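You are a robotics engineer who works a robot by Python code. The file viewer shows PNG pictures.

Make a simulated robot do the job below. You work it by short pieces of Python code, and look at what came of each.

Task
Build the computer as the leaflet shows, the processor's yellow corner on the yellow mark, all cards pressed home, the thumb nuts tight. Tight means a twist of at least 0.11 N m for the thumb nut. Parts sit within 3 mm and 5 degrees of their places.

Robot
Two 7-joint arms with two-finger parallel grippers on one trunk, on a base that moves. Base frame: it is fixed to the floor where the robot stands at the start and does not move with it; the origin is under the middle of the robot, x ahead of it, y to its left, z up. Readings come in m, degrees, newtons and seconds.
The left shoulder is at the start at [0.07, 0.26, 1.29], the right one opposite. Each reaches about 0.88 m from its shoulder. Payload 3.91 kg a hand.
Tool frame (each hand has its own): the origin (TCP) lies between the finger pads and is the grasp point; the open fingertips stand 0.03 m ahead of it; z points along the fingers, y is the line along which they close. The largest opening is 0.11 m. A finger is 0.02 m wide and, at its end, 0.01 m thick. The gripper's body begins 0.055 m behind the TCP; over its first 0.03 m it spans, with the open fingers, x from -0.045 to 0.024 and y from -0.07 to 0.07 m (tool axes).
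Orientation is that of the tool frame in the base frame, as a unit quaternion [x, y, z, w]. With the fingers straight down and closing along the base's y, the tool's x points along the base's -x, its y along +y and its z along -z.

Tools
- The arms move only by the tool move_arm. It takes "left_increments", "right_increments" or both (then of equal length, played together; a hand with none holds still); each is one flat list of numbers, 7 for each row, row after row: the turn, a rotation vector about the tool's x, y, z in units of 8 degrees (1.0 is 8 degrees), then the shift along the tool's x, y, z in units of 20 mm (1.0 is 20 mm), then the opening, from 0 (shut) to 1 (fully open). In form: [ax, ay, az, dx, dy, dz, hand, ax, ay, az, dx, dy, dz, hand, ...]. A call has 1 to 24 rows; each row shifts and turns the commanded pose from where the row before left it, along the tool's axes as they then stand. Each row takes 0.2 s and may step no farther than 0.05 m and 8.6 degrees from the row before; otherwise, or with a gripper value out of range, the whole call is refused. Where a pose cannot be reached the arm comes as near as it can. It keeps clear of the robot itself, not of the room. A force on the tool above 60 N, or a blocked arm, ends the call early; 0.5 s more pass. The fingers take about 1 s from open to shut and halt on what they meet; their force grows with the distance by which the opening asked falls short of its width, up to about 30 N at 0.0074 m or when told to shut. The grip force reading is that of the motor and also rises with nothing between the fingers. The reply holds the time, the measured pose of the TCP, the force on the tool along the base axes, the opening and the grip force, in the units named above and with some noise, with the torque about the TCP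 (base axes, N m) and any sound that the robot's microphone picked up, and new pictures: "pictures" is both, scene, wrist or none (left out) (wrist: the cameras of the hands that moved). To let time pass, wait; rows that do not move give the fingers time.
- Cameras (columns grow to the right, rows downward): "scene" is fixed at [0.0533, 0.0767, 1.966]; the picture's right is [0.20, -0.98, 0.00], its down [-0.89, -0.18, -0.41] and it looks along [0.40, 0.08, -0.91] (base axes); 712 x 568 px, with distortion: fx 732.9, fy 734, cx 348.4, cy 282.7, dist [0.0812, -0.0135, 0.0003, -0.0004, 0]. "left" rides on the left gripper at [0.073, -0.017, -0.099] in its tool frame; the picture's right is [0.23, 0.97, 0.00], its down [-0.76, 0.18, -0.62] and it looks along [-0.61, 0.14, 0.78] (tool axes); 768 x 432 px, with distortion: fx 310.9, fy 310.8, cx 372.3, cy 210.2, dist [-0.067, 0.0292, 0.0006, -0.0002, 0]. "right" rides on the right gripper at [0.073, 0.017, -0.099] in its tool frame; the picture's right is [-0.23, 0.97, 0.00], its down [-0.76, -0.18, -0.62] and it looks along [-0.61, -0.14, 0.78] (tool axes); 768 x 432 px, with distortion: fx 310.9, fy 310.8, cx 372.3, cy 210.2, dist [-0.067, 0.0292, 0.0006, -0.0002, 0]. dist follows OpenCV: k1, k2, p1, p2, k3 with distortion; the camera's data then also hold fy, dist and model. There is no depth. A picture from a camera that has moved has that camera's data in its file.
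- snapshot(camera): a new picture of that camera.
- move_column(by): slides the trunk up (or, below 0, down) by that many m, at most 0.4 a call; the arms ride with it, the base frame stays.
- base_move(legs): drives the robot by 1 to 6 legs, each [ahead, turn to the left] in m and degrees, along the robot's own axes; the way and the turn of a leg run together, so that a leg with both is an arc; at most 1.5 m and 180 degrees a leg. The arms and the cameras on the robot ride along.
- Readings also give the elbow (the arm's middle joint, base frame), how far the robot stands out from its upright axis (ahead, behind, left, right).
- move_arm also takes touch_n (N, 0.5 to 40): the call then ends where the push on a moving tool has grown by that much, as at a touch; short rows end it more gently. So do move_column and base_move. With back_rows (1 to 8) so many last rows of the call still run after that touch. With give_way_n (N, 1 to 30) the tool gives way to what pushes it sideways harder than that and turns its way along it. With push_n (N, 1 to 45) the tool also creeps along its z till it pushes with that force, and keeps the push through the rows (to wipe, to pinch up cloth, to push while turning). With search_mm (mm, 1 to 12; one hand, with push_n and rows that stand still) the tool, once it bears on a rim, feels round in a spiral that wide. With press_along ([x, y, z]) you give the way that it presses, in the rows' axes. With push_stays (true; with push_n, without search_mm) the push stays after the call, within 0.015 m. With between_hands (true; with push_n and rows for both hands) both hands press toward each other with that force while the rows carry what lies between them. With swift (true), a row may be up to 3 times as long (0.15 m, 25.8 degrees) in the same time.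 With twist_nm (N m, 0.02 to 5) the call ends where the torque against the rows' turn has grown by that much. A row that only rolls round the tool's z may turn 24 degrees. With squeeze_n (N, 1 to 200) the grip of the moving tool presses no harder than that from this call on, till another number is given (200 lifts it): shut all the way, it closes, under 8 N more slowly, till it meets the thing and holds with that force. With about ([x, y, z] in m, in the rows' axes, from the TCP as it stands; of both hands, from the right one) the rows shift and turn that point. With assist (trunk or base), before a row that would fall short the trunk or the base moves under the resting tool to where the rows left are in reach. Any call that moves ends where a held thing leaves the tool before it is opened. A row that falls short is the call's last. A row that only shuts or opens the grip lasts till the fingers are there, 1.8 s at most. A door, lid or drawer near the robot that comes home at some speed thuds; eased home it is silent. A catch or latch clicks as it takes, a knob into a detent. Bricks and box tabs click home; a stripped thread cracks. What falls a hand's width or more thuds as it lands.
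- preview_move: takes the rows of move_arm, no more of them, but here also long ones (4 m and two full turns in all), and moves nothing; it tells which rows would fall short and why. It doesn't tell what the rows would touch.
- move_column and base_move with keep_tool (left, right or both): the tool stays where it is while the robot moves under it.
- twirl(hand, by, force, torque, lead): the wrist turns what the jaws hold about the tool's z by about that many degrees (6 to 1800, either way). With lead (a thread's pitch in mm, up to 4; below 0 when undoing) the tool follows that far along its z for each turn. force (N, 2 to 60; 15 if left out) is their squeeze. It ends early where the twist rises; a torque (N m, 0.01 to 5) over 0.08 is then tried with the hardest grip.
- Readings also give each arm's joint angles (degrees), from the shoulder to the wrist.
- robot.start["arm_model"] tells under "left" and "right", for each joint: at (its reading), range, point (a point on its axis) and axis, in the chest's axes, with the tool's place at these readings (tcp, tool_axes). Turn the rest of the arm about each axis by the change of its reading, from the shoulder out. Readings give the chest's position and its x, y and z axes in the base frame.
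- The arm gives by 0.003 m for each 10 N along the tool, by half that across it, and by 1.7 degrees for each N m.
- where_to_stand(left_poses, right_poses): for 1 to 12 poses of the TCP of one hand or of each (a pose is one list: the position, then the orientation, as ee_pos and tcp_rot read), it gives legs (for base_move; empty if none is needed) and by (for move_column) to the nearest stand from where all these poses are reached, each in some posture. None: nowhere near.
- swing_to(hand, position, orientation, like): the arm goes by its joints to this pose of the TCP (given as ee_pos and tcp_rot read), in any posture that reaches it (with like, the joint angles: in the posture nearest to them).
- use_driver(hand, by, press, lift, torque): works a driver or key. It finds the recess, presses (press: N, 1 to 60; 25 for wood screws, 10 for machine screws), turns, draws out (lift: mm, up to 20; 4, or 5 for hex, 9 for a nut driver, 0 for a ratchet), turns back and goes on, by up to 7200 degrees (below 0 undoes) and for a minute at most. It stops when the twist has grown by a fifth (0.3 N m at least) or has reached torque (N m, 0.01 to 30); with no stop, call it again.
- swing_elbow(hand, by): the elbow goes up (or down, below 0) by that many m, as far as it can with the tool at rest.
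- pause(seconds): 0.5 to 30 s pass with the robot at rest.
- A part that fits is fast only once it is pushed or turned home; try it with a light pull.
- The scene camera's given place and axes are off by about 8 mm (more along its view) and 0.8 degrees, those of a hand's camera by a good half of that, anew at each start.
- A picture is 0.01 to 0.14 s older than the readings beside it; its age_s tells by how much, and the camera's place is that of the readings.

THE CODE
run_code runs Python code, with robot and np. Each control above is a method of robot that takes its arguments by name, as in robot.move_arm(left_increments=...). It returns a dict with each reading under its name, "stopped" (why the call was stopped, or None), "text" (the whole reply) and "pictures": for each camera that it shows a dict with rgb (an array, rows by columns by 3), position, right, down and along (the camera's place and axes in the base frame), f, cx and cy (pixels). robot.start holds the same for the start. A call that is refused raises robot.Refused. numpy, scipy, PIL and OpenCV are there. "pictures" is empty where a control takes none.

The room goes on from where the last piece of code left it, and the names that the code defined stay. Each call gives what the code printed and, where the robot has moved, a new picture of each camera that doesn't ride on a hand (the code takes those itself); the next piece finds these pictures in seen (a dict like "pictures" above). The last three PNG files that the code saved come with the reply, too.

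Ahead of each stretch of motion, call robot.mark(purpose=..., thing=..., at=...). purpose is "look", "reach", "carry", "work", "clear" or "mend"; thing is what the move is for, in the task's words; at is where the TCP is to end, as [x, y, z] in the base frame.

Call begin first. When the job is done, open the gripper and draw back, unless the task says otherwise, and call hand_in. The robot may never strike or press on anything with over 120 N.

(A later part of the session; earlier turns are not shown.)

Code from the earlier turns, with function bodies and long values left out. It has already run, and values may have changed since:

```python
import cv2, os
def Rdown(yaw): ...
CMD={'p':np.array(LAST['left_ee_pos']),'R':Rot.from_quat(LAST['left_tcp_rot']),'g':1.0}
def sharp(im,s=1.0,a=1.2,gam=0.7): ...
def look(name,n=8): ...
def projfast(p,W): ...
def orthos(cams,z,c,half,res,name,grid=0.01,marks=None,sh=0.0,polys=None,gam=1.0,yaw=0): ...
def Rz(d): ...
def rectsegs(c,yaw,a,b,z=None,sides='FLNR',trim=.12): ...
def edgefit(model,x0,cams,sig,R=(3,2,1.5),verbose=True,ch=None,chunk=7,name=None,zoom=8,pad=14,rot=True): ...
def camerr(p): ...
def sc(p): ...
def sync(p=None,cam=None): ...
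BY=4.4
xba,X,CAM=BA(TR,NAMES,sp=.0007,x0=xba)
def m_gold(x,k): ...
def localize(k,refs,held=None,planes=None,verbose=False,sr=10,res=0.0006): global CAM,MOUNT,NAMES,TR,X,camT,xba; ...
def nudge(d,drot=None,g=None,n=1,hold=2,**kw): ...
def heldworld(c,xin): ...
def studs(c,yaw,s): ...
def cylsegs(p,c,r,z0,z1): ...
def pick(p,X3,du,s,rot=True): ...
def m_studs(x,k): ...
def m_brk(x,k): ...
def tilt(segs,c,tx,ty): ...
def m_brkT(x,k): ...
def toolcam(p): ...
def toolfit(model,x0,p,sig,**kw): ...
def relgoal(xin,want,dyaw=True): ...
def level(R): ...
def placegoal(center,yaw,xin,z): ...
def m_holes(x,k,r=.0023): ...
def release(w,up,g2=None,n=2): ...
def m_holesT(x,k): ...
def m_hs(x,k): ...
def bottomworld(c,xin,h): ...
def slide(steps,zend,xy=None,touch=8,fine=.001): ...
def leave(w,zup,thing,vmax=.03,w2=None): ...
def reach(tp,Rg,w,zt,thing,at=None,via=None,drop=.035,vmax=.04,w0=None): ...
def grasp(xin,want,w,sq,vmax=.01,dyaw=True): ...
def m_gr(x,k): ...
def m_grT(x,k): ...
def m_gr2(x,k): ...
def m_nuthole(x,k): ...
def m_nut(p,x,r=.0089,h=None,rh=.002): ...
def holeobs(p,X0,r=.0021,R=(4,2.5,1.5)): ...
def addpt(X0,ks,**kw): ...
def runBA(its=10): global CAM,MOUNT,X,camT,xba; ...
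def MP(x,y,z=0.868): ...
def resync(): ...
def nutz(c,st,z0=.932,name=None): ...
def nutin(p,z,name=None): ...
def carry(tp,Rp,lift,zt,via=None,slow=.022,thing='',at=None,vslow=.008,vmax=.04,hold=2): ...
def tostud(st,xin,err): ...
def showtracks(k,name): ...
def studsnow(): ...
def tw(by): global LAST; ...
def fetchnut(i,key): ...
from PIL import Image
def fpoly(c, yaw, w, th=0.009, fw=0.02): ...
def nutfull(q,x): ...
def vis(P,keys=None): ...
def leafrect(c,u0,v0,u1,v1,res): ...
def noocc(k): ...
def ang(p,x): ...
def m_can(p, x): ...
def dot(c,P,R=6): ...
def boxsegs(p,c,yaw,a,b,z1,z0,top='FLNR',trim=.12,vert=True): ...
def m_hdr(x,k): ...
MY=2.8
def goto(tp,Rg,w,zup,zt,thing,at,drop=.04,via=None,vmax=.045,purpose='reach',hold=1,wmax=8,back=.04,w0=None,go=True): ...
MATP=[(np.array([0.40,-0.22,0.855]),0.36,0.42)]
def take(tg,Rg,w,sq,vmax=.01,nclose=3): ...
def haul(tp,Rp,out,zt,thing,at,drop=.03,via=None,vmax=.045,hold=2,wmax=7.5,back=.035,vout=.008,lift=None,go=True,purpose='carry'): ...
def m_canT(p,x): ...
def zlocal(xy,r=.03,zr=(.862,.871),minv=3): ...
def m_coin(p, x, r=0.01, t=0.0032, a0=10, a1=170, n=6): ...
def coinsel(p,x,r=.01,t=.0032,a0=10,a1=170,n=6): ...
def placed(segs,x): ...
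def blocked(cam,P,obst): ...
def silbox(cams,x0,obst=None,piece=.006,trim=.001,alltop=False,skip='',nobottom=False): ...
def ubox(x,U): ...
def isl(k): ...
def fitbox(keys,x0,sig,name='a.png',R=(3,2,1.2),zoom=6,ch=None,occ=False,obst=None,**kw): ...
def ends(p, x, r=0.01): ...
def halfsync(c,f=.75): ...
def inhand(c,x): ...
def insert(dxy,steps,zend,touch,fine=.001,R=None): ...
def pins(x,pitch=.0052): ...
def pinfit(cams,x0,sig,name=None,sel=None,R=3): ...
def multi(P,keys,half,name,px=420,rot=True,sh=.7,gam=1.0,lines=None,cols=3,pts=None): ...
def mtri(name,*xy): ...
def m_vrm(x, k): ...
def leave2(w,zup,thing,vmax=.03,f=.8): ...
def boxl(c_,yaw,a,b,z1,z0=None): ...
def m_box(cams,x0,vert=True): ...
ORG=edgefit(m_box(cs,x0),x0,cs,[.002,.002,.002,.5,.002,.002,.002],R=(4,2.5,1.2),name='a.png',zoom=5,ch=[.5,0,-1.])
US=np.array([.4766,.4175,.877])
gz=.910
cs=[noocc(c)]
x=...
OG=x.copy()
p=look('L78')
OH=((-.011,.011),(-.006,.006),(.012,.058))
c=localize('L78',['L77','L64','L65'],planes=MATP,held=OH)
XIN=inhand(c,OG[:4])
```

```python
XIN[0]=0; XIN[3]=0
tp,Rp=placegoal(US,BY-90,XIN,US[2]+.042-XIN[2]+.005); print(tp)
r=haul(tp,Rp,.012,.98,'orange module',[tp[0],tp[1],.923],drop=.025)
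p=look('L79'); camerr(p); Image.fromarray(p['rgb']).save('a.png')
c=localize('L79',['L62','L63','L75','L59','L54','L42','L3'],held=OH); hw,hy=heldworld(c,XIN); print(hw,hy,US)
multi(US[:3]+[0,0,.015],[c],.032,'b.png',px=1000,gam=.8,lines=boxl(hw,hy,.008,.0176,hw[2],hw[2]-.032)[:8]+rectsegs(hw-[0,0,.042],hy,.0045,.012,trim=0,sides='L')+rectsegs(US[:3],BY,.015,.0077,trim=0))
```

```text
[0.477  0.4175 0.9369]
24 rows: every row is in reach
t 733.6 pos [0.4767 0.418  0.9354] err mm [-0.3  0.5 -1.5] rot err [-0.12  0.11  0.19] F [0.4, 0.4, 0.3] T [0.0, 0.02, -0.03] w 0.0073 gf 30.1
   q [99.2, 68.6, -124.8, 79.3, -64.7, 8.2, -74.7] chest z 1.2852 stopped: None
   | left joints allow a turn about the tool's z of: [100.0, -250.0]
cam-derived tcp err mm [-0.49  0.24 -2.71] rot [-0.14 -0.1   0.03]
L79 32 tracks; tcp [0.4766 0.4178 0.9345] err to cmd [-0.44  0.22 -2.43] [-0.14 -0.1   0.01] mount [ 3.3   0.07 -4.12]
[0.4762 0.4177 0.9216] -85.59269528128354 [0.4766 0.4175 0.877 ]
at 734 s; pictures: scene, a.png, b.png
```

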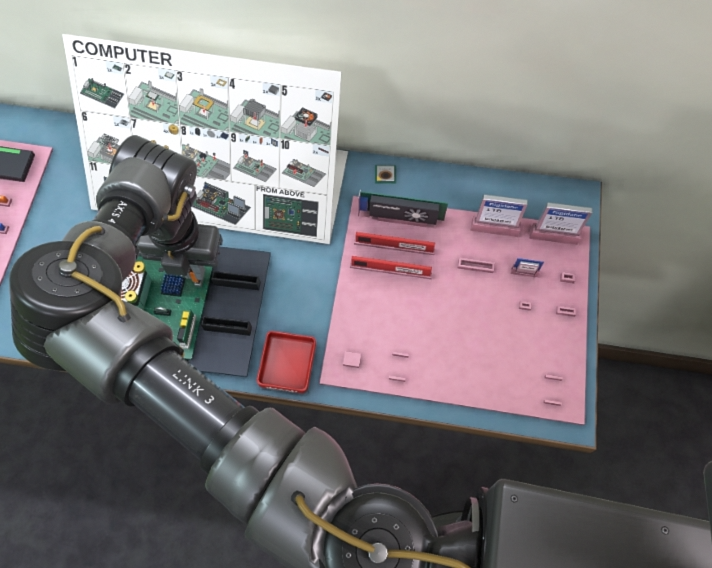

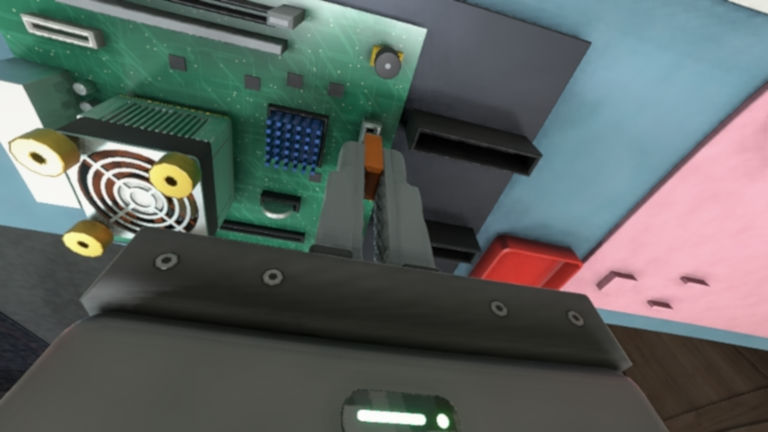

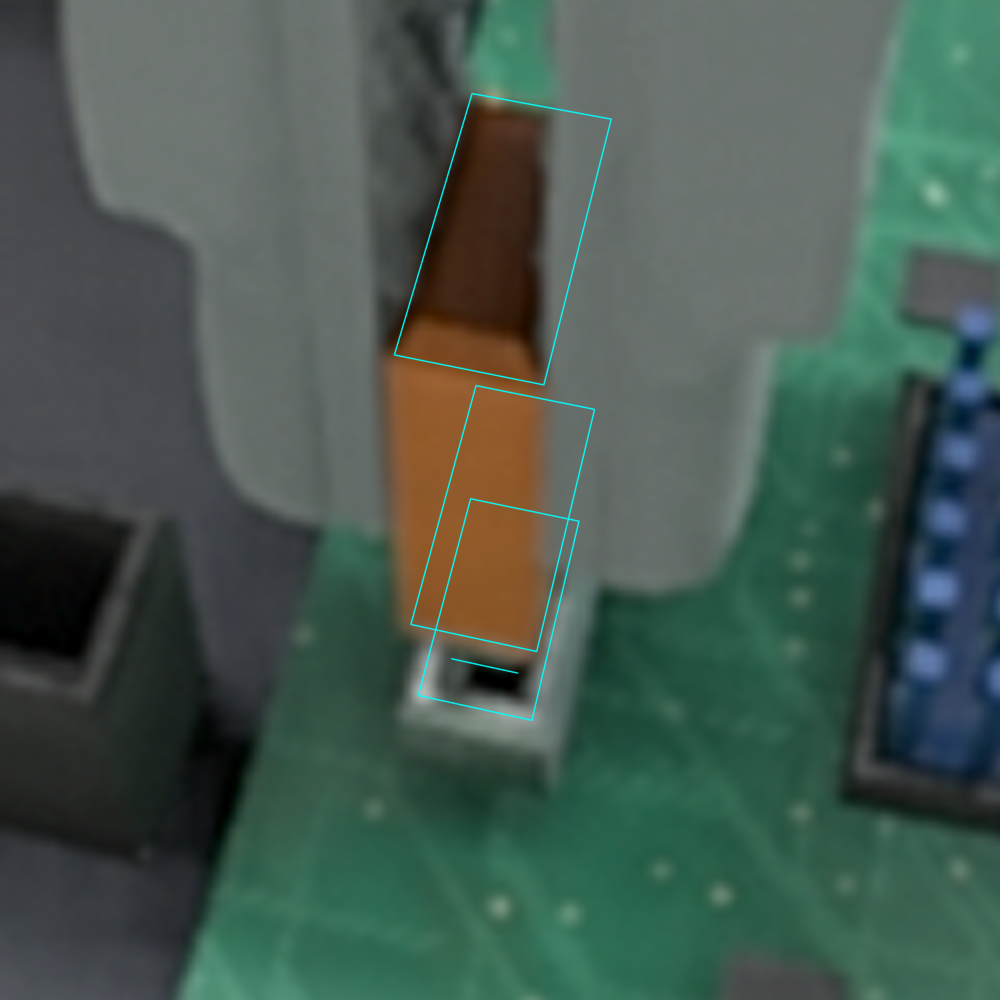

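```python
sync(p,cam=c)
r=insert([.0001,.0005],[.0012,.0015,.002,.002,.0018,.0016,.0014,.0012],.908,22,R=Rdown(-180+BY))
p=look('L80'); c=localize('L80',['L79','L62','L59'],held=OH); hw,hy=heldworld(c,XIN); print(hw,hy,US)
multi(US[:3]+[0,0,.015],[c],.032,'b.png',px=800,gam=.8,lines=boxl(hw,hy,.008,.0176,hw[2],hw[2]-.032)[:8]+rectsegs(US[:3],BY,.015,.0077,trim=0))
```

```text
sync shift mm [-0.44  0.22 -2.43] [-0.14 -0.1   0.01]
21 rows
t 737.9 pos [0.4782 0.4188 0.9224] err mm [ 1.5  0.5 13.6] rot err [-0.47  0.21  0.07] F [-2.8, -3.3, 3.6] T [-0.17, 0.07, 0.0] w 0.0073 gf 29.7
   q [96.8, 67.8, -124.5, 77.5, -62.9, 8.8, -75.2] chest z 1.2863 stopped: stopped in row 19 (left hand): the force on the tool changed by as much as was asked; the commanded pose now lies on the row's line, as far along as the tool got
   | left joints allow a turn about the tool's z of: [100.0, -250.0]
   | heard: snap
   | stopped in row 19 (left hand): the force on the tool changed by as much as was asked; the commanded pose now lies on the row's line, as far along as the tool got
L80 100 tracks; tcp [0.4774 0.4182 0.9219] err to cmd [ 0.77 -0.02 -0.49] [-0.31  0.01 -0.04] mount [ 3.28  0.06 -4.15]
[0.477  0.4181 0.909 ] -85.6358537417921 [0.4766 0.4175 0.877 ]
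at 738 s; pictures: scene, b.png
```

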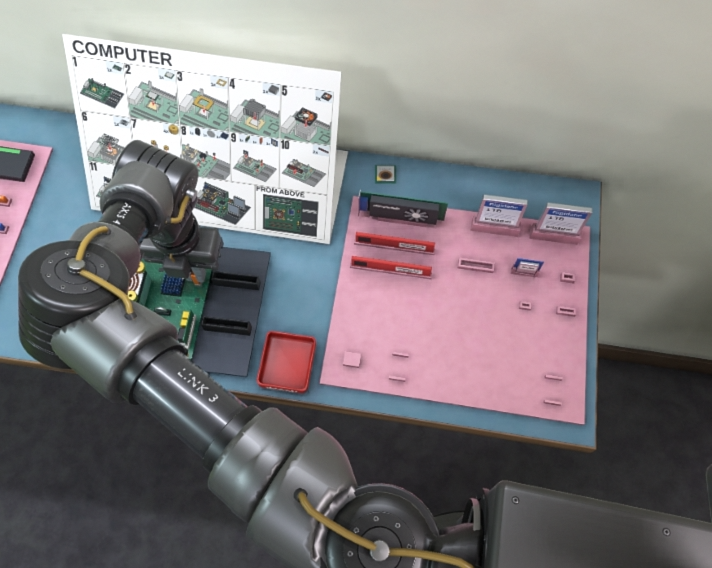

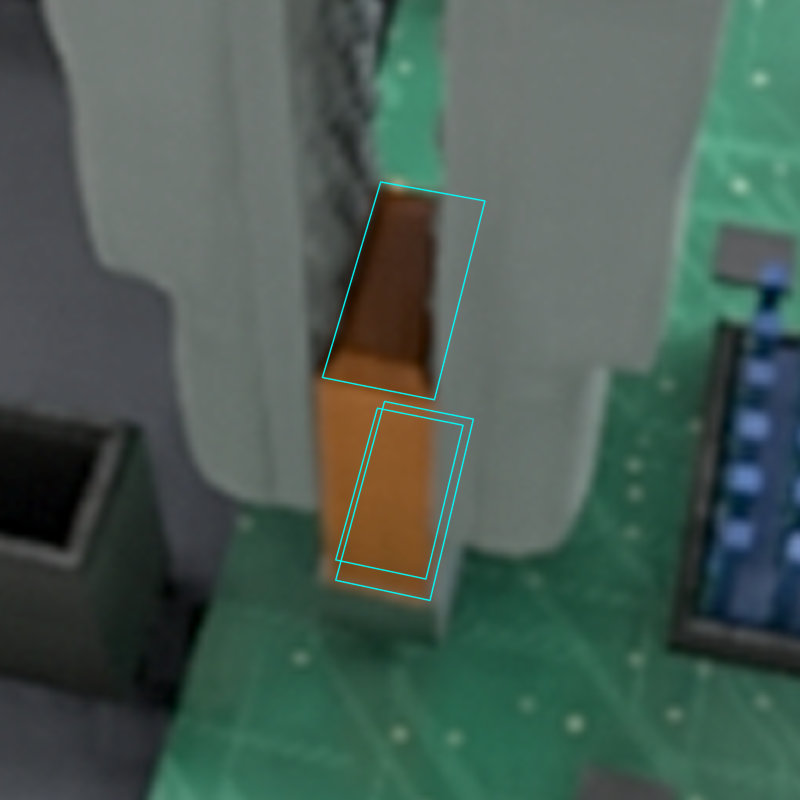

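```python
print(vis((.607,-.105,.885))); print(vis((.484,.572,.873)))
multi((.607,-.105,.878),['L60','L69','L43','L55','L73','L77'],.036,'a.png',gam=.8)
multi((.484,.572,.872),['L79','L11','L47','L57','L3','L45'],.026,'b.png',gam=.8)
```

```text
[('L65', 0.44, [-0.57, 0.03, 0.82]), ('L64', 0.49, [-0.52, 0.03, 0.85]), ('L61', 0.5, [-0.53, 0.45, 0.72]), ('L60', 0.53, [-0.48, 0.4, 0.78]), ('L70', 0.59, [-0.75, 0.29, 0.59]), ('L69', 0.61, [-0.7, 0.27, 0.66]), ('L43', 0.66, [-0.6, 0.5, 0.63]), ('L28', 0.86, [-0.8, 0.34, 0.49]), ('L1', 1.65, [-0.29, 0.53, 0.8]), ('S', 1.69, [-0.45, 0.14, 0.88])]
[('L22', 0.49, [-0.49, 0.16, 0.86]), ('L13', 0.5, [-0.47, 0.15, 0.87]), ('L14', 0.5, [-0.48, 0.15, 0.86]), ('L15', 0.5, [-0.48, 0.15, 0.87]), ('L12', 0.51, [-0.47, 0.15, 0.87]), ('L16', 0.53, [-0.45, 0.14, 0.88]), ('L27', 0.55, [-0.44, 0.15, 0.88]), ('L31', 0.6, [-0.4, 0.12, 0.91]), ('L21', 0.61, [-0.39, 0.13, 0.91]), ('L59', 0.62, [0.22, -0.16, 0.96]), ('L35', 0.63, [-0.38, 0.13, 0.92]), ('L47', 0.63, [-0.25, 0.26, 0.93]), ('L20', 0.64, [-0.37, 0.12, 0.92]), ('L46', 0.64, [-0.26, 0.25, 0.93]), ('L34', 0.65, [-0.36, 0.12, 0.92]), ('L19', 0.66, [-0.36, 0.12, 0.92]), ('L26', 0.66, [-0.36, 0.13, 0.92]), ('L30', 0.67, [-0.36, 0.12, 0.92]), ('L45', 0.67, [-0.25, 0.24, 0.94]), ('L40', 0.68, [-0.46, -0.01, 0.89]), ('L41', 0.68, [-0.46, -0.01, 0.89]), ('L80', 0.68, [0.32, -0.62, 0.72]), ('L11', 0.7, [-0.34, 0.11, 0.93]), ('L36', 0.7, [-0.34, 0.12, 0.93]), ('L52', 0.7, [-0.46, 0.22, 0.86]), ('L53', 0.7, [-0.46, 0.21, 0.86]), ('L25', 0.71, [-0.34, 0.12, 0.93]), ('L39', 0.71, [-0.44, -0.01, 0.9]), ('L50', 0.71, [-0.46, 0.21, 0.86]), ('L51', 0.71, [-0.45, 0.2, 0.87]), ('L79', 0.71, [0.3, -0.59, 0.75]), ('L3', 1.29, [-0.36, -0.33, 0.87]), ('L0', 1.52, [-0.12, -0.44, 0.89]), ('S', 1.76, [-0.34, -0.39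, 0.85]), ('L1', 1.88, [-0.04, -0.69, 0.72])]
at 738 s; pictures: a.png, b.png
```

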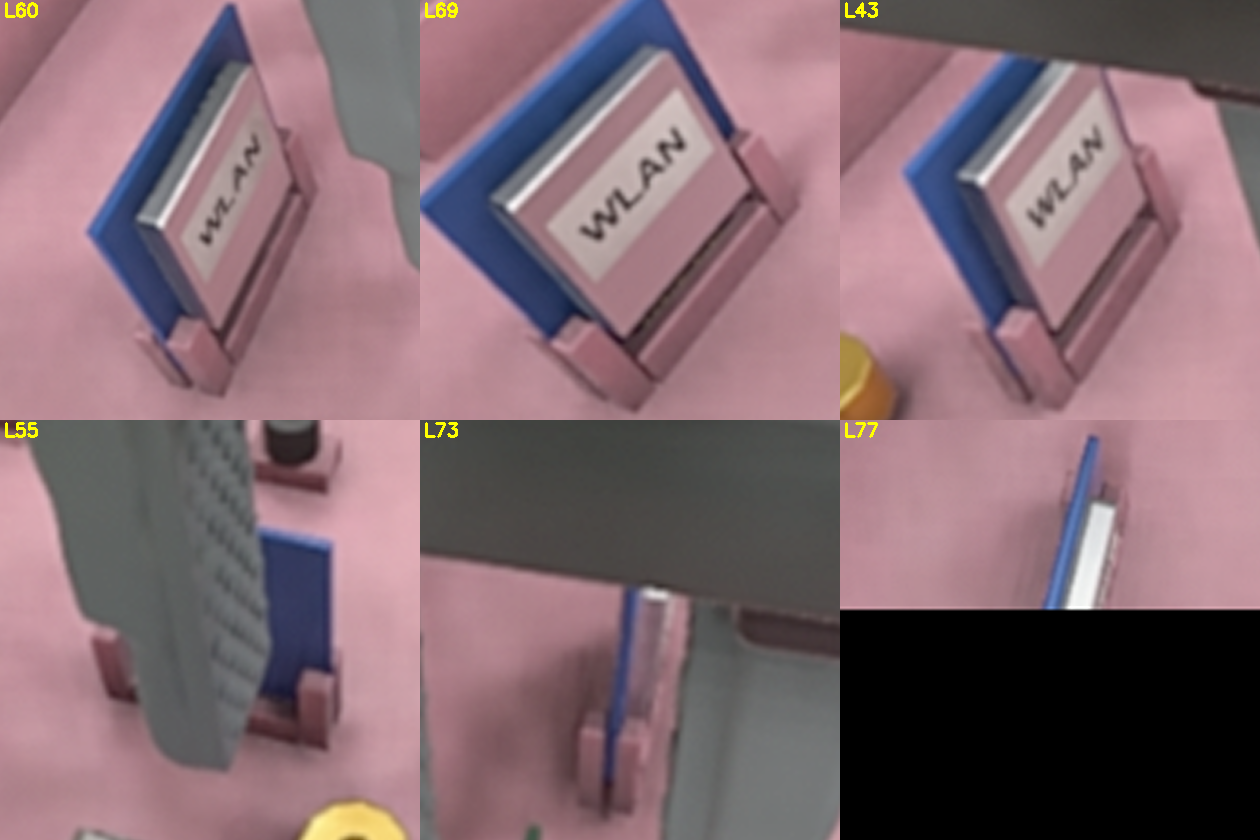

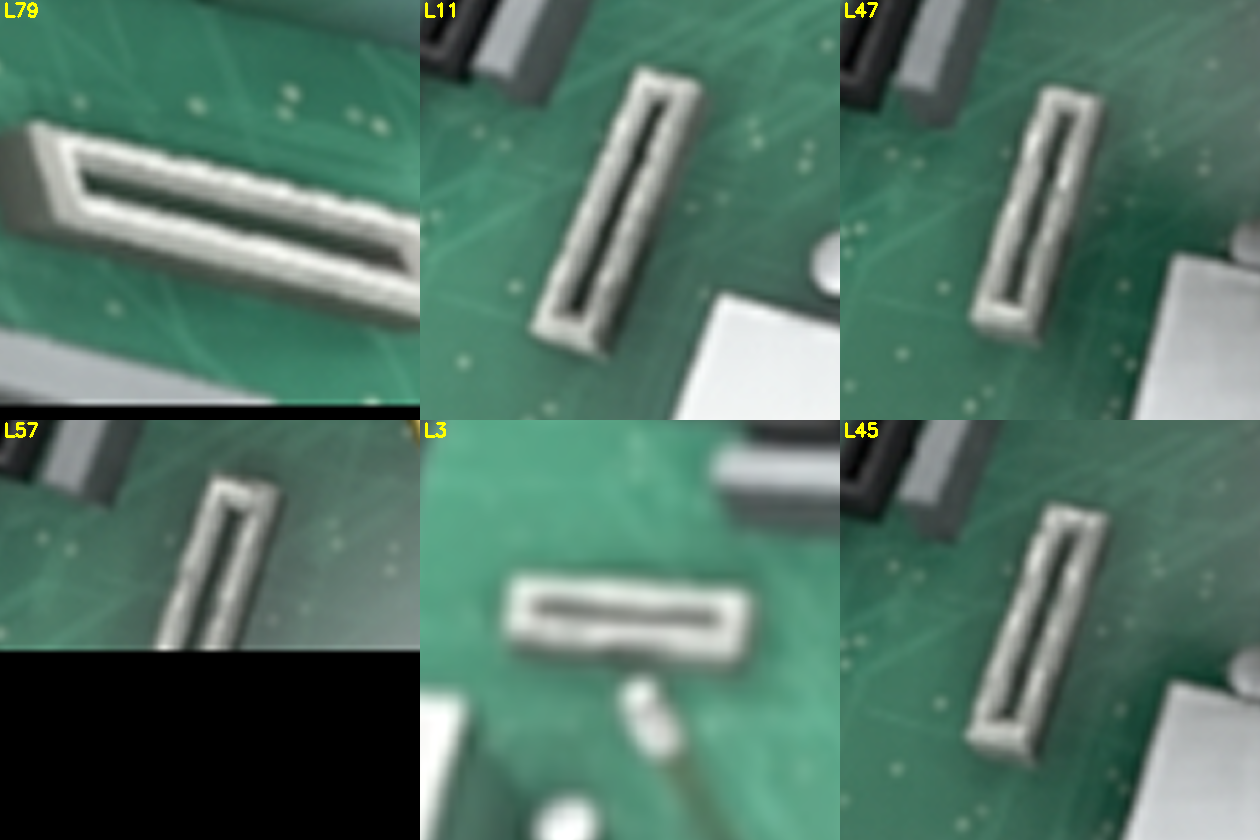

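```python
WS=fitbox(['L79','L11','L47','L59','L3','L22','L13','L50','L39'],[.4845,.5715,.8725,BY,.007,.031,.8675],[.002,.002,.002,.3,.002,.002,.001],zoom=3,ch=[1,0,0],name='b.png',R=(2.5,1.5,1.2),alltop=True,nobottom=True)
C1=mtri('a.png',(90,233),(420+1,207),(906,172),(332,542)); C2=mtri('a.png',(232,4),(1093,436),(650,0))
def vortho(cams,o,yaw,hy,z0,z1,res,name,gam=.8,grid=.005,flip=False):
    ims=[]; e=Rz(yaw).apply([0,-1,0]); ys=np.arange(-hy,hy,res); zs=np.arange(z1,z0,-res)
    for c_ in cams:
        c_=CAM[c_] if isinstance(c_,str) else c_
        W_=np.r_[o[:2],0]+ys[None,:,None]*e+zs[:,None,None]*np.array([0,0,1.]); uv=projfast(c_,W_.reshape(-1,3)).reshape(len(zs),len(ys),2).astype(np.float32)
        im=cv2.remap(sharp(c_['rgb'],1.0,.6,gam),uv[...,0],uv[...,1],cv2.INTER_CUBIC)
        for yy in np.arange(-np.floor(hy/grid)*grid,hy,grid):
            j=int(round((yy+hy)/res)); cv2.line(im,(j,0),(j,8),(255,0,0),1); cv2.putText(im,'%d'%round(-yy*1000),(j-10,20),0,.4,(255,0,0),1)
        for zz in np.arange(np.ceil(z0/grid)*grid,z1,grid):
            i=int(round((z1-zz)/res)); cv2.line(im,(0,i),(8,i),(255,0,0),1); cv2.putText(im,'%d'%round(zz*1000),(10,i+4),0,.4,(255,0,0),1)
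        ims.append(im)
    Image.fromarray(np.hstack(ims) if ims[0].shape[1]<ims[0].shape[0]*1.5 else np.vstack(ims)).save(name)
WC=(C1+C2)/2; print(WC,np.linalg.norm(C1-C2))
vortho(['L69','L60','L43'],WC-[.0008,0,0],MY,.026,.848,.905,.0001,'c.png')
```

```text
fit [0.485  0.5705 0.8741 4.2628 0.0076 0.0314 0.8675] sd [0.     0.0001 0.     0.0905 0.     0.0001 0.001 ] n 156 med px 0.13
[ 0.6038 -0.0842  0.9059] [[-1.0, 0.3], [1.7, -0.4], [-0.3, -0.2], [0.5, -0.0]]
[ 0.6063 -0.1258  0.9042] [[-0.2, -1.5], [1.2, -1.4], [-1.0, 2.2]]
[ 0.6051 -0.105   0.9051] 0.04179728444231225
at 738 s; pictures: b.png, c.png
```

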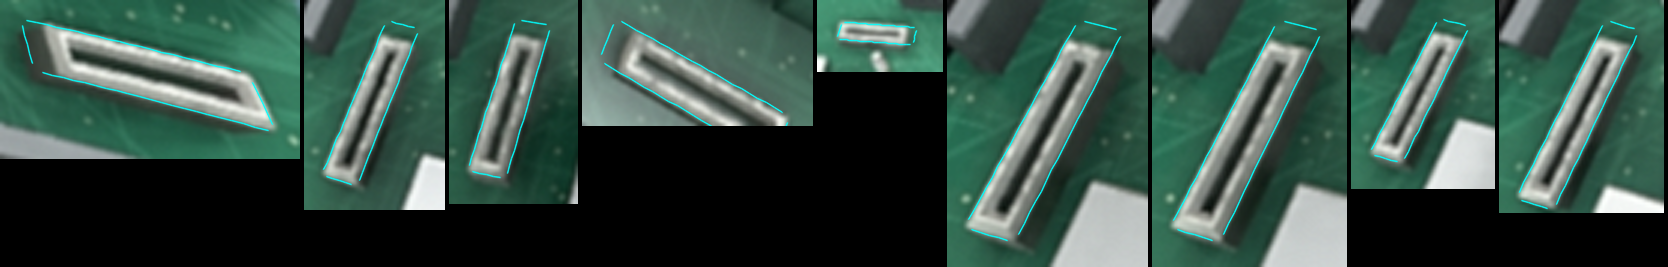

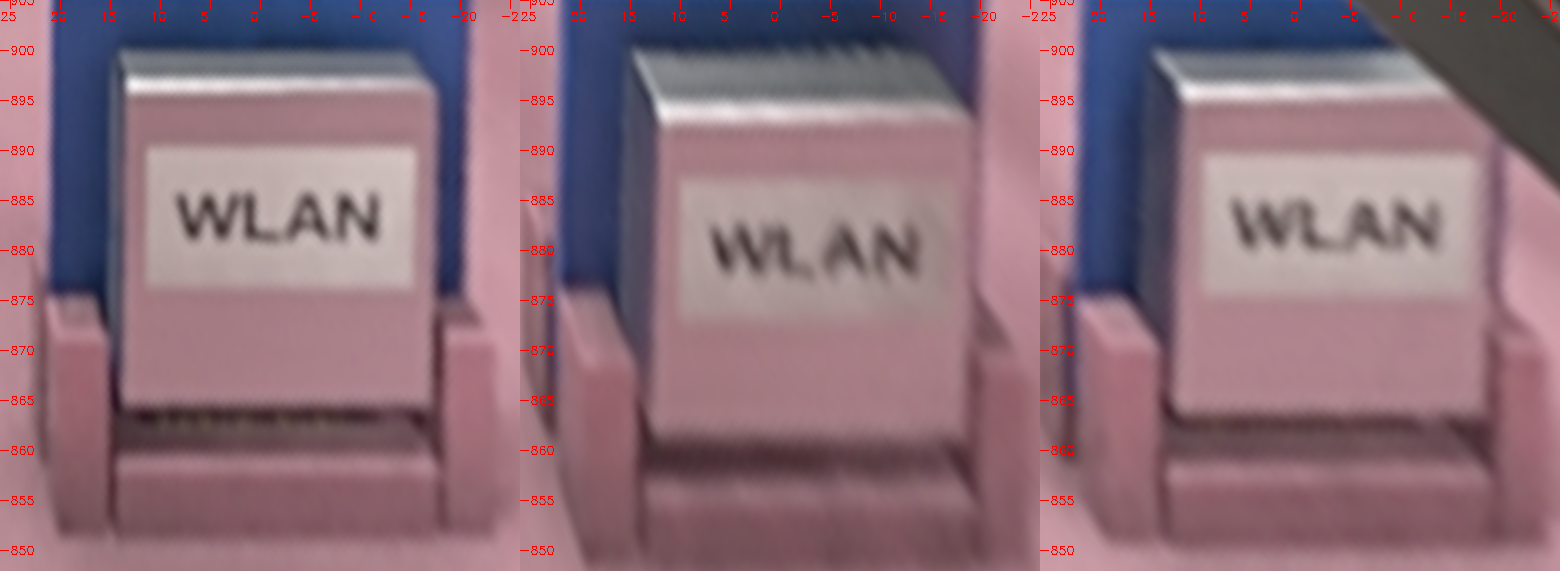

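```python
orthos([noocc(k) for k in ('L79','L11','L47','L59','L3','L22','L13','L50')],.874,(.485,.572),(.008,.02),.00009,'c.png',grid=.005,marks=[(.485,.572)],sh=.5,polys=[[s[0] for s in rectsegs((.485,.572,0),BY,.007,.028,trim=0)]])
def wl_segs(kind):
    t=.0008; y=.021
    if kind=='front': S=[((t,-y+.002,0),(t,y-.002,0)),((t,y,-.002),(t,y,-.024)),((-t,-y,-.001),(-t,-y,-.005))]
    elif kind=='back': S=[((-t,.008,0),(-t,y-.001,0)),((-t,y,-.002),(-t,y,-.024))]
    elif kind=='top': S=[((t,-y+.001,0),(t,-.002,0)),((-t,-y+.001,0),(-t,-.002,0)),((-t*.7,-y,0),(t*.7,-y,0))]
    return [(np.array(a),np.array(b)) for a,b in S]
ks=['L60','L69','L61','L43','L55','L77']; cs=[noocc(k) for k in ks]; SG=[wl_segs(k) for k in ('front','front','front','front','back','top')]; SG[3]=[SG[3][1],(np.array([.0008,.005,0]),np.array([.0008,.02,0]))]
WL=edgefit(lambda x,k:placed(SG[k],x),[.6051,-.105,.9055,MY],cs,[.002,.002,.002,.5],R=(3,2,1.2),name='a.png',zoom=3,ch=[-1,0,.6])
```

```text
fit [ 0.6049 -0.105   0.906   2.3295] sd [0.     0.0001 0.0001 0.1112] n 82 med px 0.22
at 738 s; pictures: c.png, a.png
```

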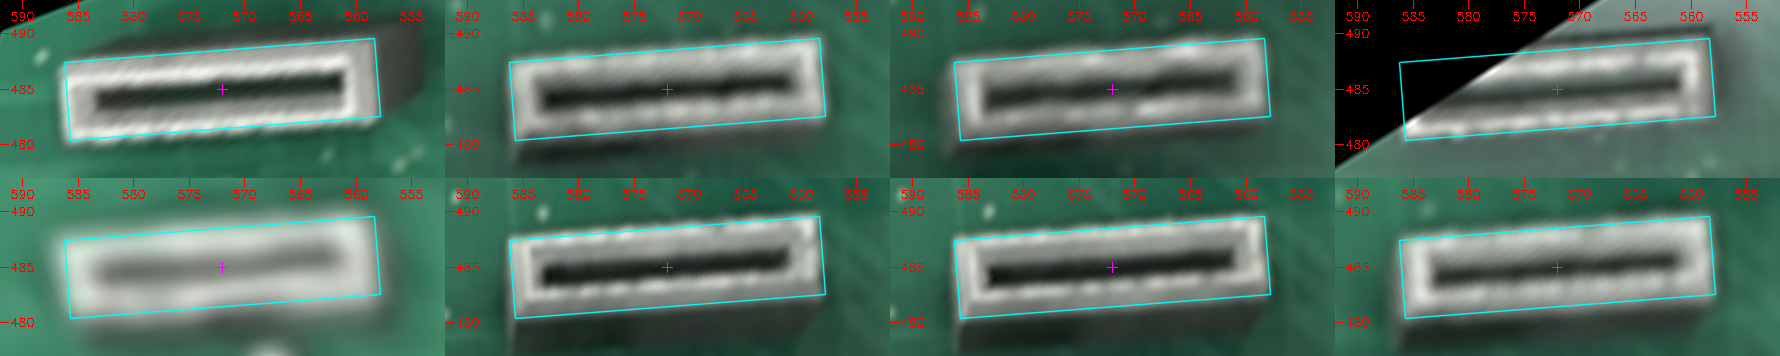

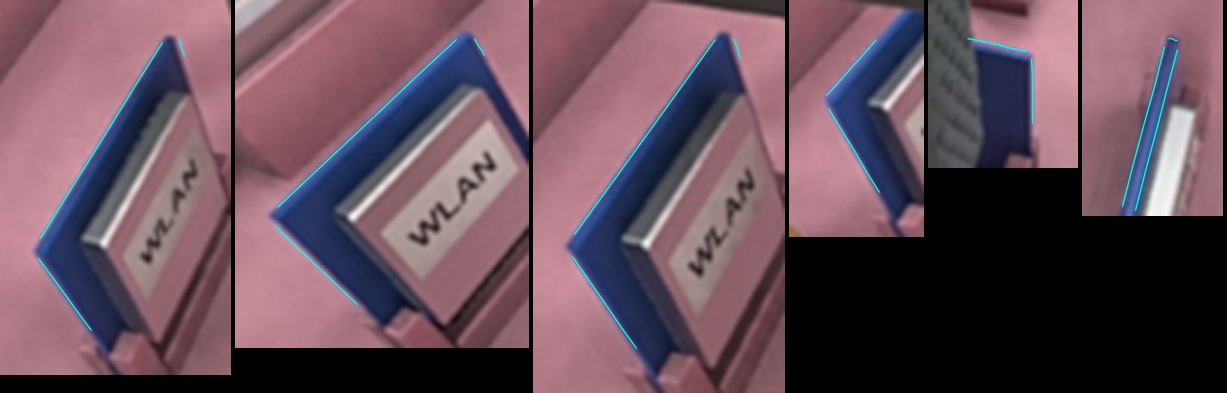

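```python
WS=np.array([.4849,.5722,.874]); WL[3]=2.6
CMD['p'][2]=.922
leave2(.018,.95,'orange module')
gz=.911; gxy=WL[:2]+Rz(WL[3]).apply([-.0018,0,0])[:2]
r=goto(np.r_[gxy,gz+.03],Rdown(-90+WL[3]),.02,0,.98,'WLAN card',[gxy[0],gxy[1],gz],hold=2,drop=.025)
p=look('L81'); camerr(p); c=localize('L81',['L60','L73','L77','L69','L55','S'],planes=MATP)
def wl_lines(w):
    w=np.array(w); sh=w[:3]+Rz(w[3]).apply([-.0027,0,-.007])
    return rectsegs(w[:3],w[3],.0016,.042,trim=0)+rectsegs(sh,w[3],.0038,.030,trim=0)+placed([(np.array([s*.0008,.021,0]),np.array([s*.0008,.021,-.044])) for s in (1,-1)],w[:4])
multi(WL[:3]-[0,0,.018],[c],.04,'a.png',px=1000,lines=wl_lines(WL))
```

```text
t 740.2 pos [0.4758 0.4196 0.9481] err mm [-0.9  1.3 -1.9] rot err [-0.25  0.45  0.19] F [0.0, 0.3, -0.3] T [0.01, -0.03, 0.03] w 0.0184 gf 0.0
   q [100.6, 69.0, -123.7, 79.3, -67.6, 8.2, -75.5] chest z 1.2871 stopped: None
   | left joints allow a turn about the tool's z of: [100.0, -250.0]
19 rows: every row is in reach
t 744.1 pos [ 0.6058 -0.1062  0.9391] err mm [ 2.7 -1.2 -1.9] rot err [-0.01  0.32  0.24] F [-0.1, 0.5, -0.2] T [-0.03, -0.04, 0.0] w 0.0194 gf 0.1
   q [91.8, 6.5, -112.9, 75.3, -68.5, 7.5, 72.0] chest z 1.2871 stopped: None
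   | left joints allow a turn about the tool's z of: [260.0, -100.0]
cam-derived tcp err mm [ 1.68 -1.68 -2.26] rot [0.15 0.21 0.2 ]
L81 13 tracks; tcp [ 0.6048 -0.1064  0.9379] err to cmd [ 1.67 -1.33 -3.14] [0.17 0.18 0.18] mount [ 3.3   0.06 -4.14]
at 744 s; pictures: scene, a.png
```

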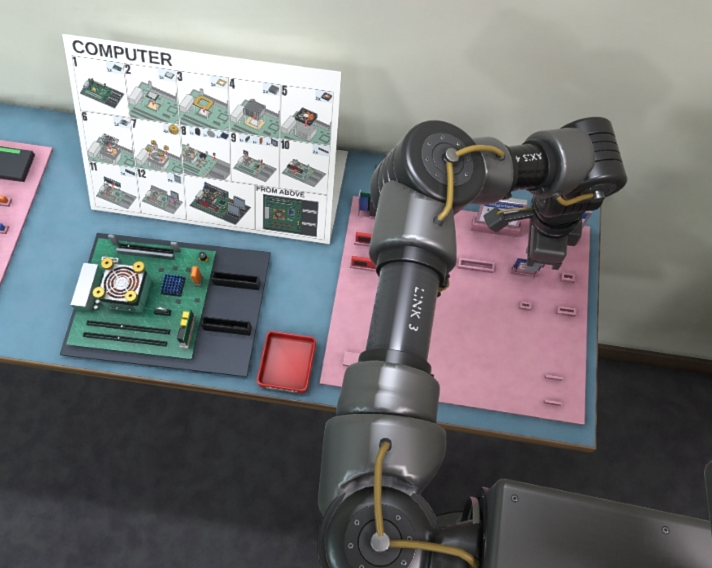

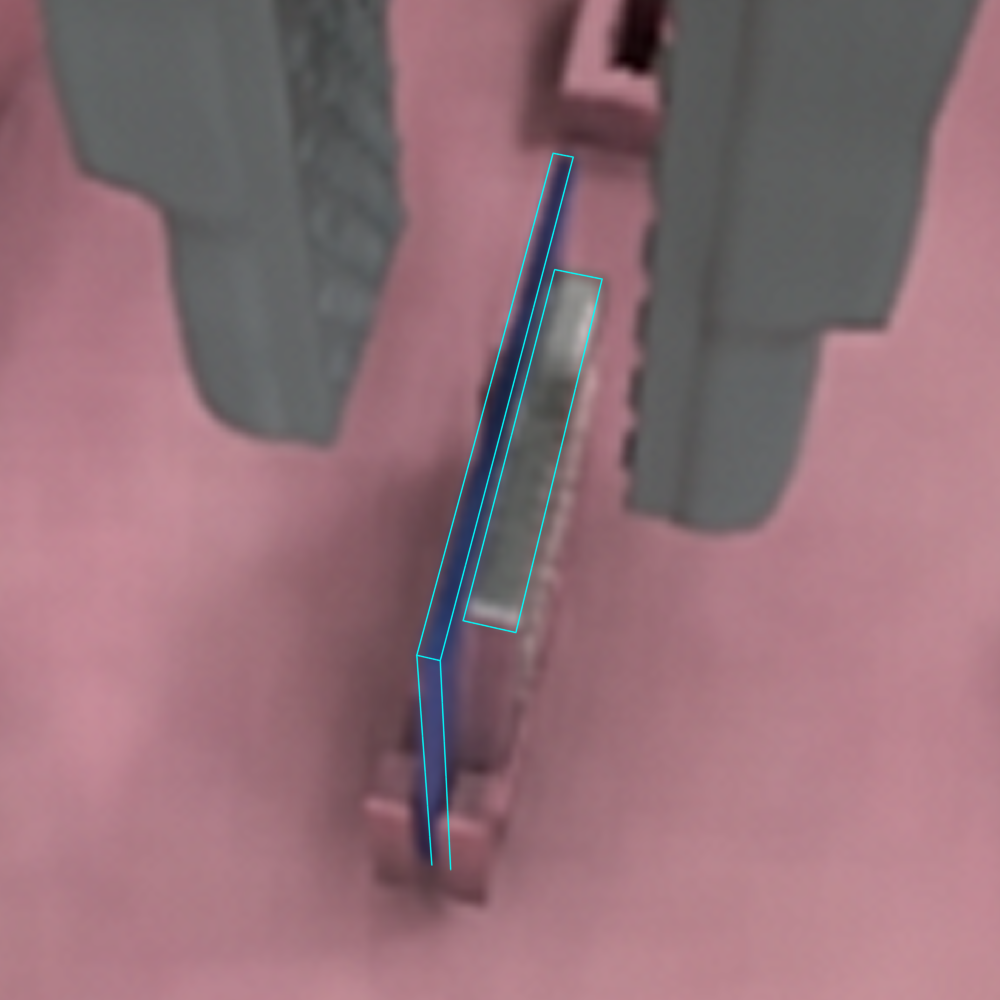

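```python
halfsync(c,.8)
r=take(np.r_[gxy+[.0004,0],.911],Rdown(-90+WL[3]),.017,30,vmax=.012)
p=look('L82'); WH=((-.023,.023),(-.005,.005),(.003,.058))
c=localize('L82',['L81','L73','L77','L60'],planes=MATP,held=WH); XIN=inhand(c,WL[:4]); print(XIN)
multi(WL[:3]-[0,0,.018],[c],.04,'a.png',px=1000,lines=wl_lines(WL))
```

```text
shift [ 1.34 -1.06 -2.52]
7 rows: every row is in reach
t 746.6 pos [ 0.6039 -0.1052  0.9122] err mm [ 0.4 -0.2  1.2] rot err [-0.09  0.24 -0.01] F [-0.2, 0.1, 0.4] T [-0.01, 0.0, 0.02] w 0.0045 gf 29.8
   q [90.2, 5.7, -116.4, 74.0, -64.5, 7.5, 71.7] chest z 1.287 stopped: None
   | left joints allow a turn about the tool's z of: [260.0, -110.0]
L82 30 tracks; tcp [ 0.6041 -0.1044  0.9113] err to cmd [0.62 0.63 0.29] [-0.02  0.16 -0.03] mount [ 3.3   0.06 -4.09]
[ 0.0008 -0.0006 -0.0052  0.0306]
at 747 s; pictures: scene, a.png
```

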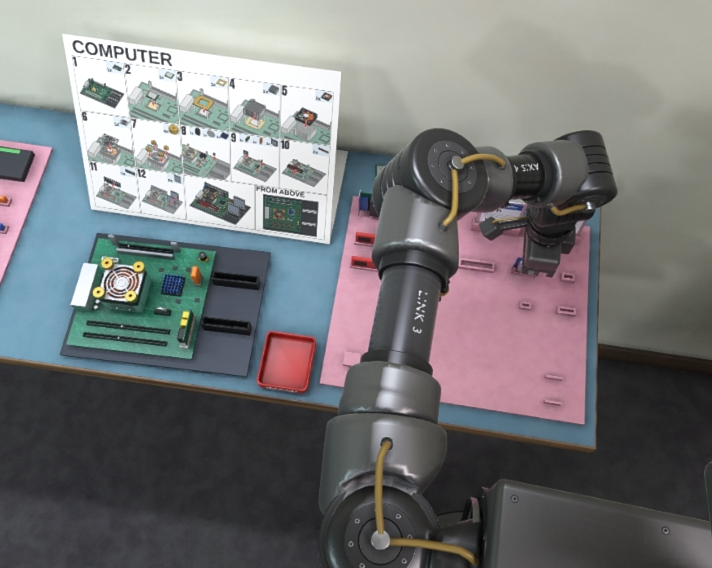

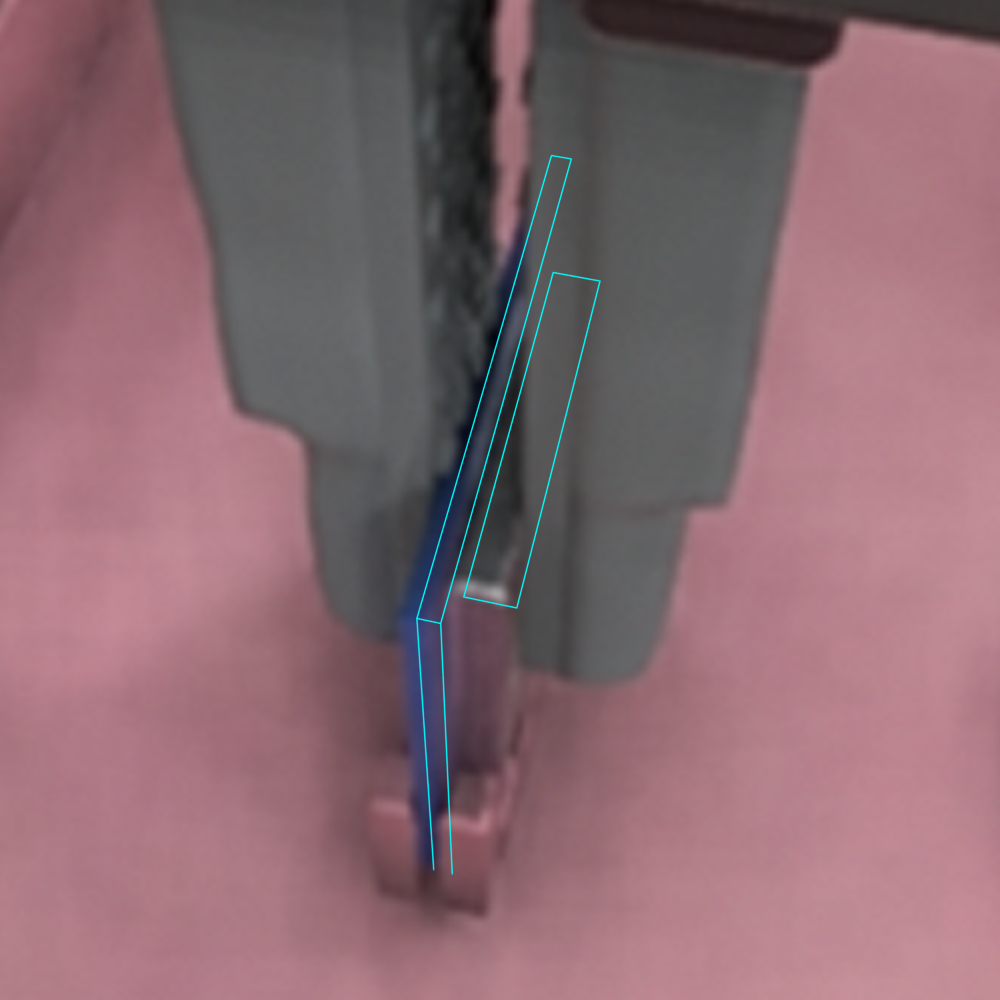

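```python
XIN[0]=.0018; XIN[3]=0
tp,Rp=placegoal(WS,BY,XIN,WS[2]+.052-XIN[2]+.0055); print(tp)
r=haul(tp,Rp,.02,.985,'WLAN card',[tp[0],tp[1],.925],drop=.04,vout=.011,back=.03,via=[((.512,.45,.985),Rp,0)])
if r:
    p=look('L83'); camerr(p); Image.fromarray(p['rgb']).save('a.png')
    c=localize('L83',['L79','L57','L47','L45','L50','L11','L59'],held=WH,planes=[(np.array([0.33,0.42,0.867]),0.22,0.22)]); hw,hy=heldworld(c,XIN); print(hw,hy,WS)
    multi(WS[:3]+[0,0,.02],[c],.04,'b.png',px=1000,gam=.8,lines=wl_lines(np.r_[hw,hy])+rectsegs(WS[:3],BY,.007,.028,trim=0))
```

```text
[0.4831 0.5726 0.9367]
24 rows: every row is in reach
t 751.7 pos [0.4852 0.5736 0.9361] err mm [ 2.1  1.  -0.6] rot err [0.   0.   0.06] F [0.6, -0.3, -0.1] T [0.04, -0.01, -0.01] w 0.0045 gf 30.1
   q [82.3, 51.3, -146.7, 18.6, -51.8, 54.4, -6.2] chest z 1.2891 stopped: None
   | left joints allow a turn about the tool's z of: [160.0, -180.0]
cam-derived tcp err mm [ 2.13  1.69 -2.22] rot [ 0.09  0.19 -0.11]
L83 23 tracks; tcp [0.485  0.5746 0.9355] err to cmd [ 1.9   1.92 -1.23] [ 0.09  0.22 -0.14] mount [ 3.3   0.07 -4.14]
[0.4868 0.5741 0.9303] 4.263057305200851 [0.4849 0.5722 0.874 ]
at 752 s; pictures: scene, a.png, b.png
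```

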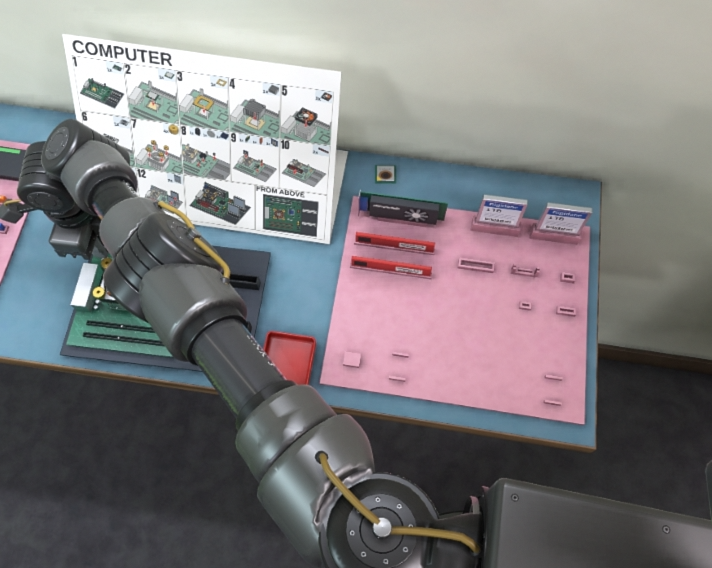

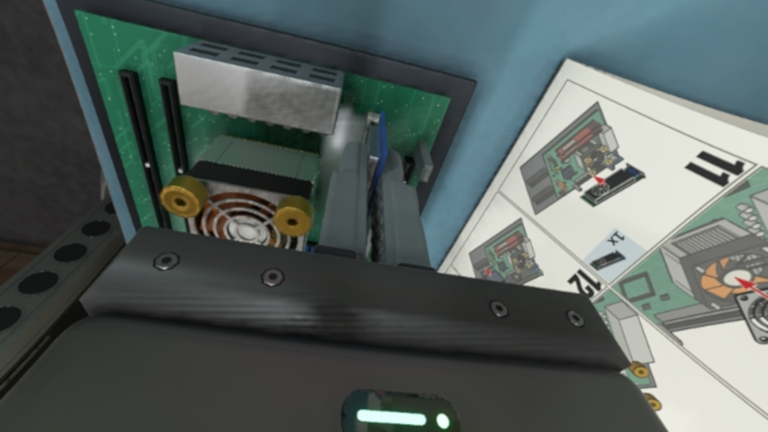

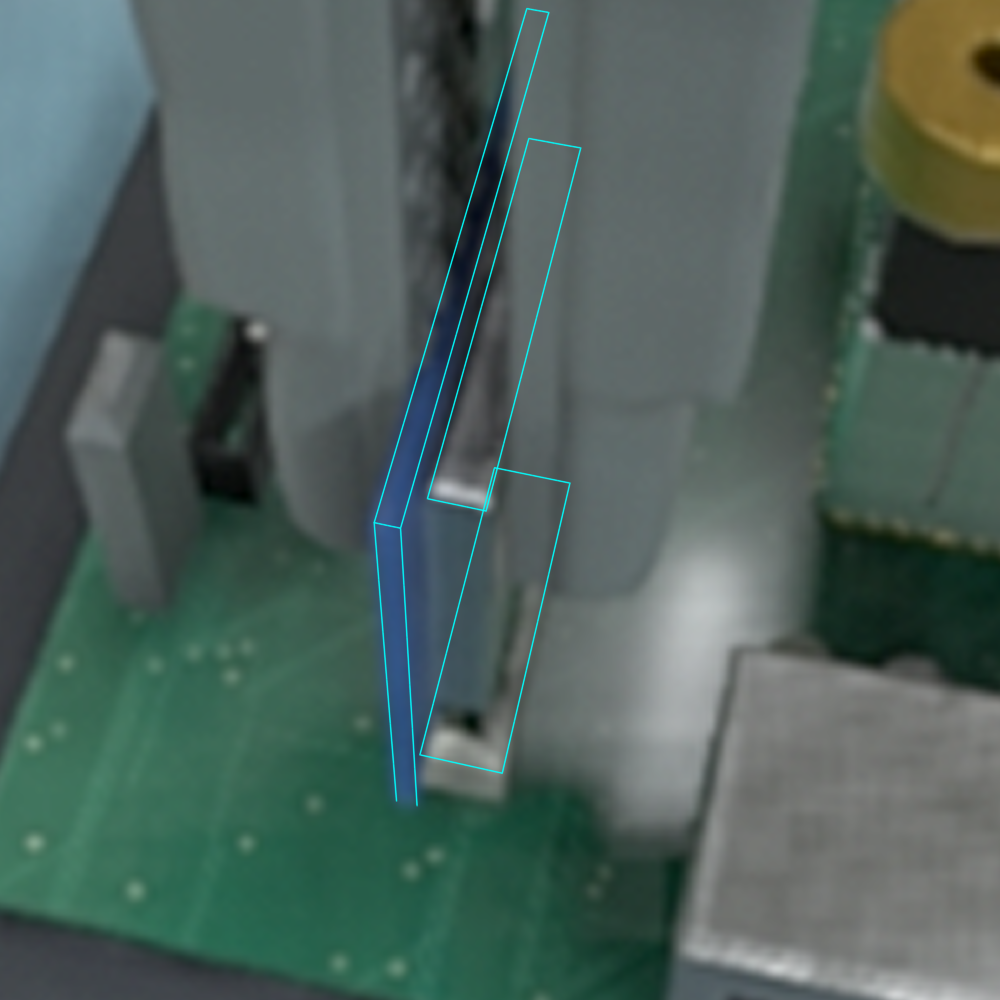

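```python
sync(p,cam=c)
r=insert([-.0021,-.0014],[.0004,.001,.0015,.0018,.0018,.0016,.0014,.0012],.909,22,R=Rdown(-90+BY))
p=look('L84'); c=localize('L84',['L83','L57','L47'],held=WH,planes=[(np.array([0.33,0.42,0.867]),0.22,0.22)]); hw,hy=heldworld(c,XIN); print(hw,hy,WS)
multi(WS[:3]+[0,0,.02],[c],.04,'b.png',px=1000,gam=.8,lines=wl_lines(np.r_[hw,hy])+rectsegs(WS[:3],BY,.007,.028,trim=0))
```

```text
sync shift mm [ 1.9   1.92 -1.23] [ 0.09  0.22 -0.14]
23 rows
t 756.2 pos [0.482  0.5727 0.9262] err mm [-0.9 -0.5 16.4] rot err [-0.31 -0.34  0.06] F [-3.2, -3.6, 6.1] T [-0.1, 0.15, -0.02] w 0.0045 gf 29.4
   q [80.3, 51.4, -146.0, 18.1, -49.3, 54.8, -4.4] chest z 1.2881 stopped: stopped in row 20 (left hand): the force on the tool changed by as much as was asked; the commanded pose now lies on the row's line, as far along as the tool got
   | left joints allow a turn about the tool's z of: [170.0, -170.0]
   | heard: snap
   | stopped in row 20 (left hand): the force on the tool changed by as much as was asked; the commanded pose now lies on the row's line, as far along as the tool got
L84 37 tracks; tcp [0.4825 0.5738 0.9257] err to cmd [-0.4   0.62 -0.53] [-0.16 -0.24  0.09] mount [ 3.29  0.07 -4.09]
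[0.4843 0.5733 0.9204] 4.492515990652275 [0.4849 0.5722 0.874 ]
at 756 s; pictures: scene, b.png
```

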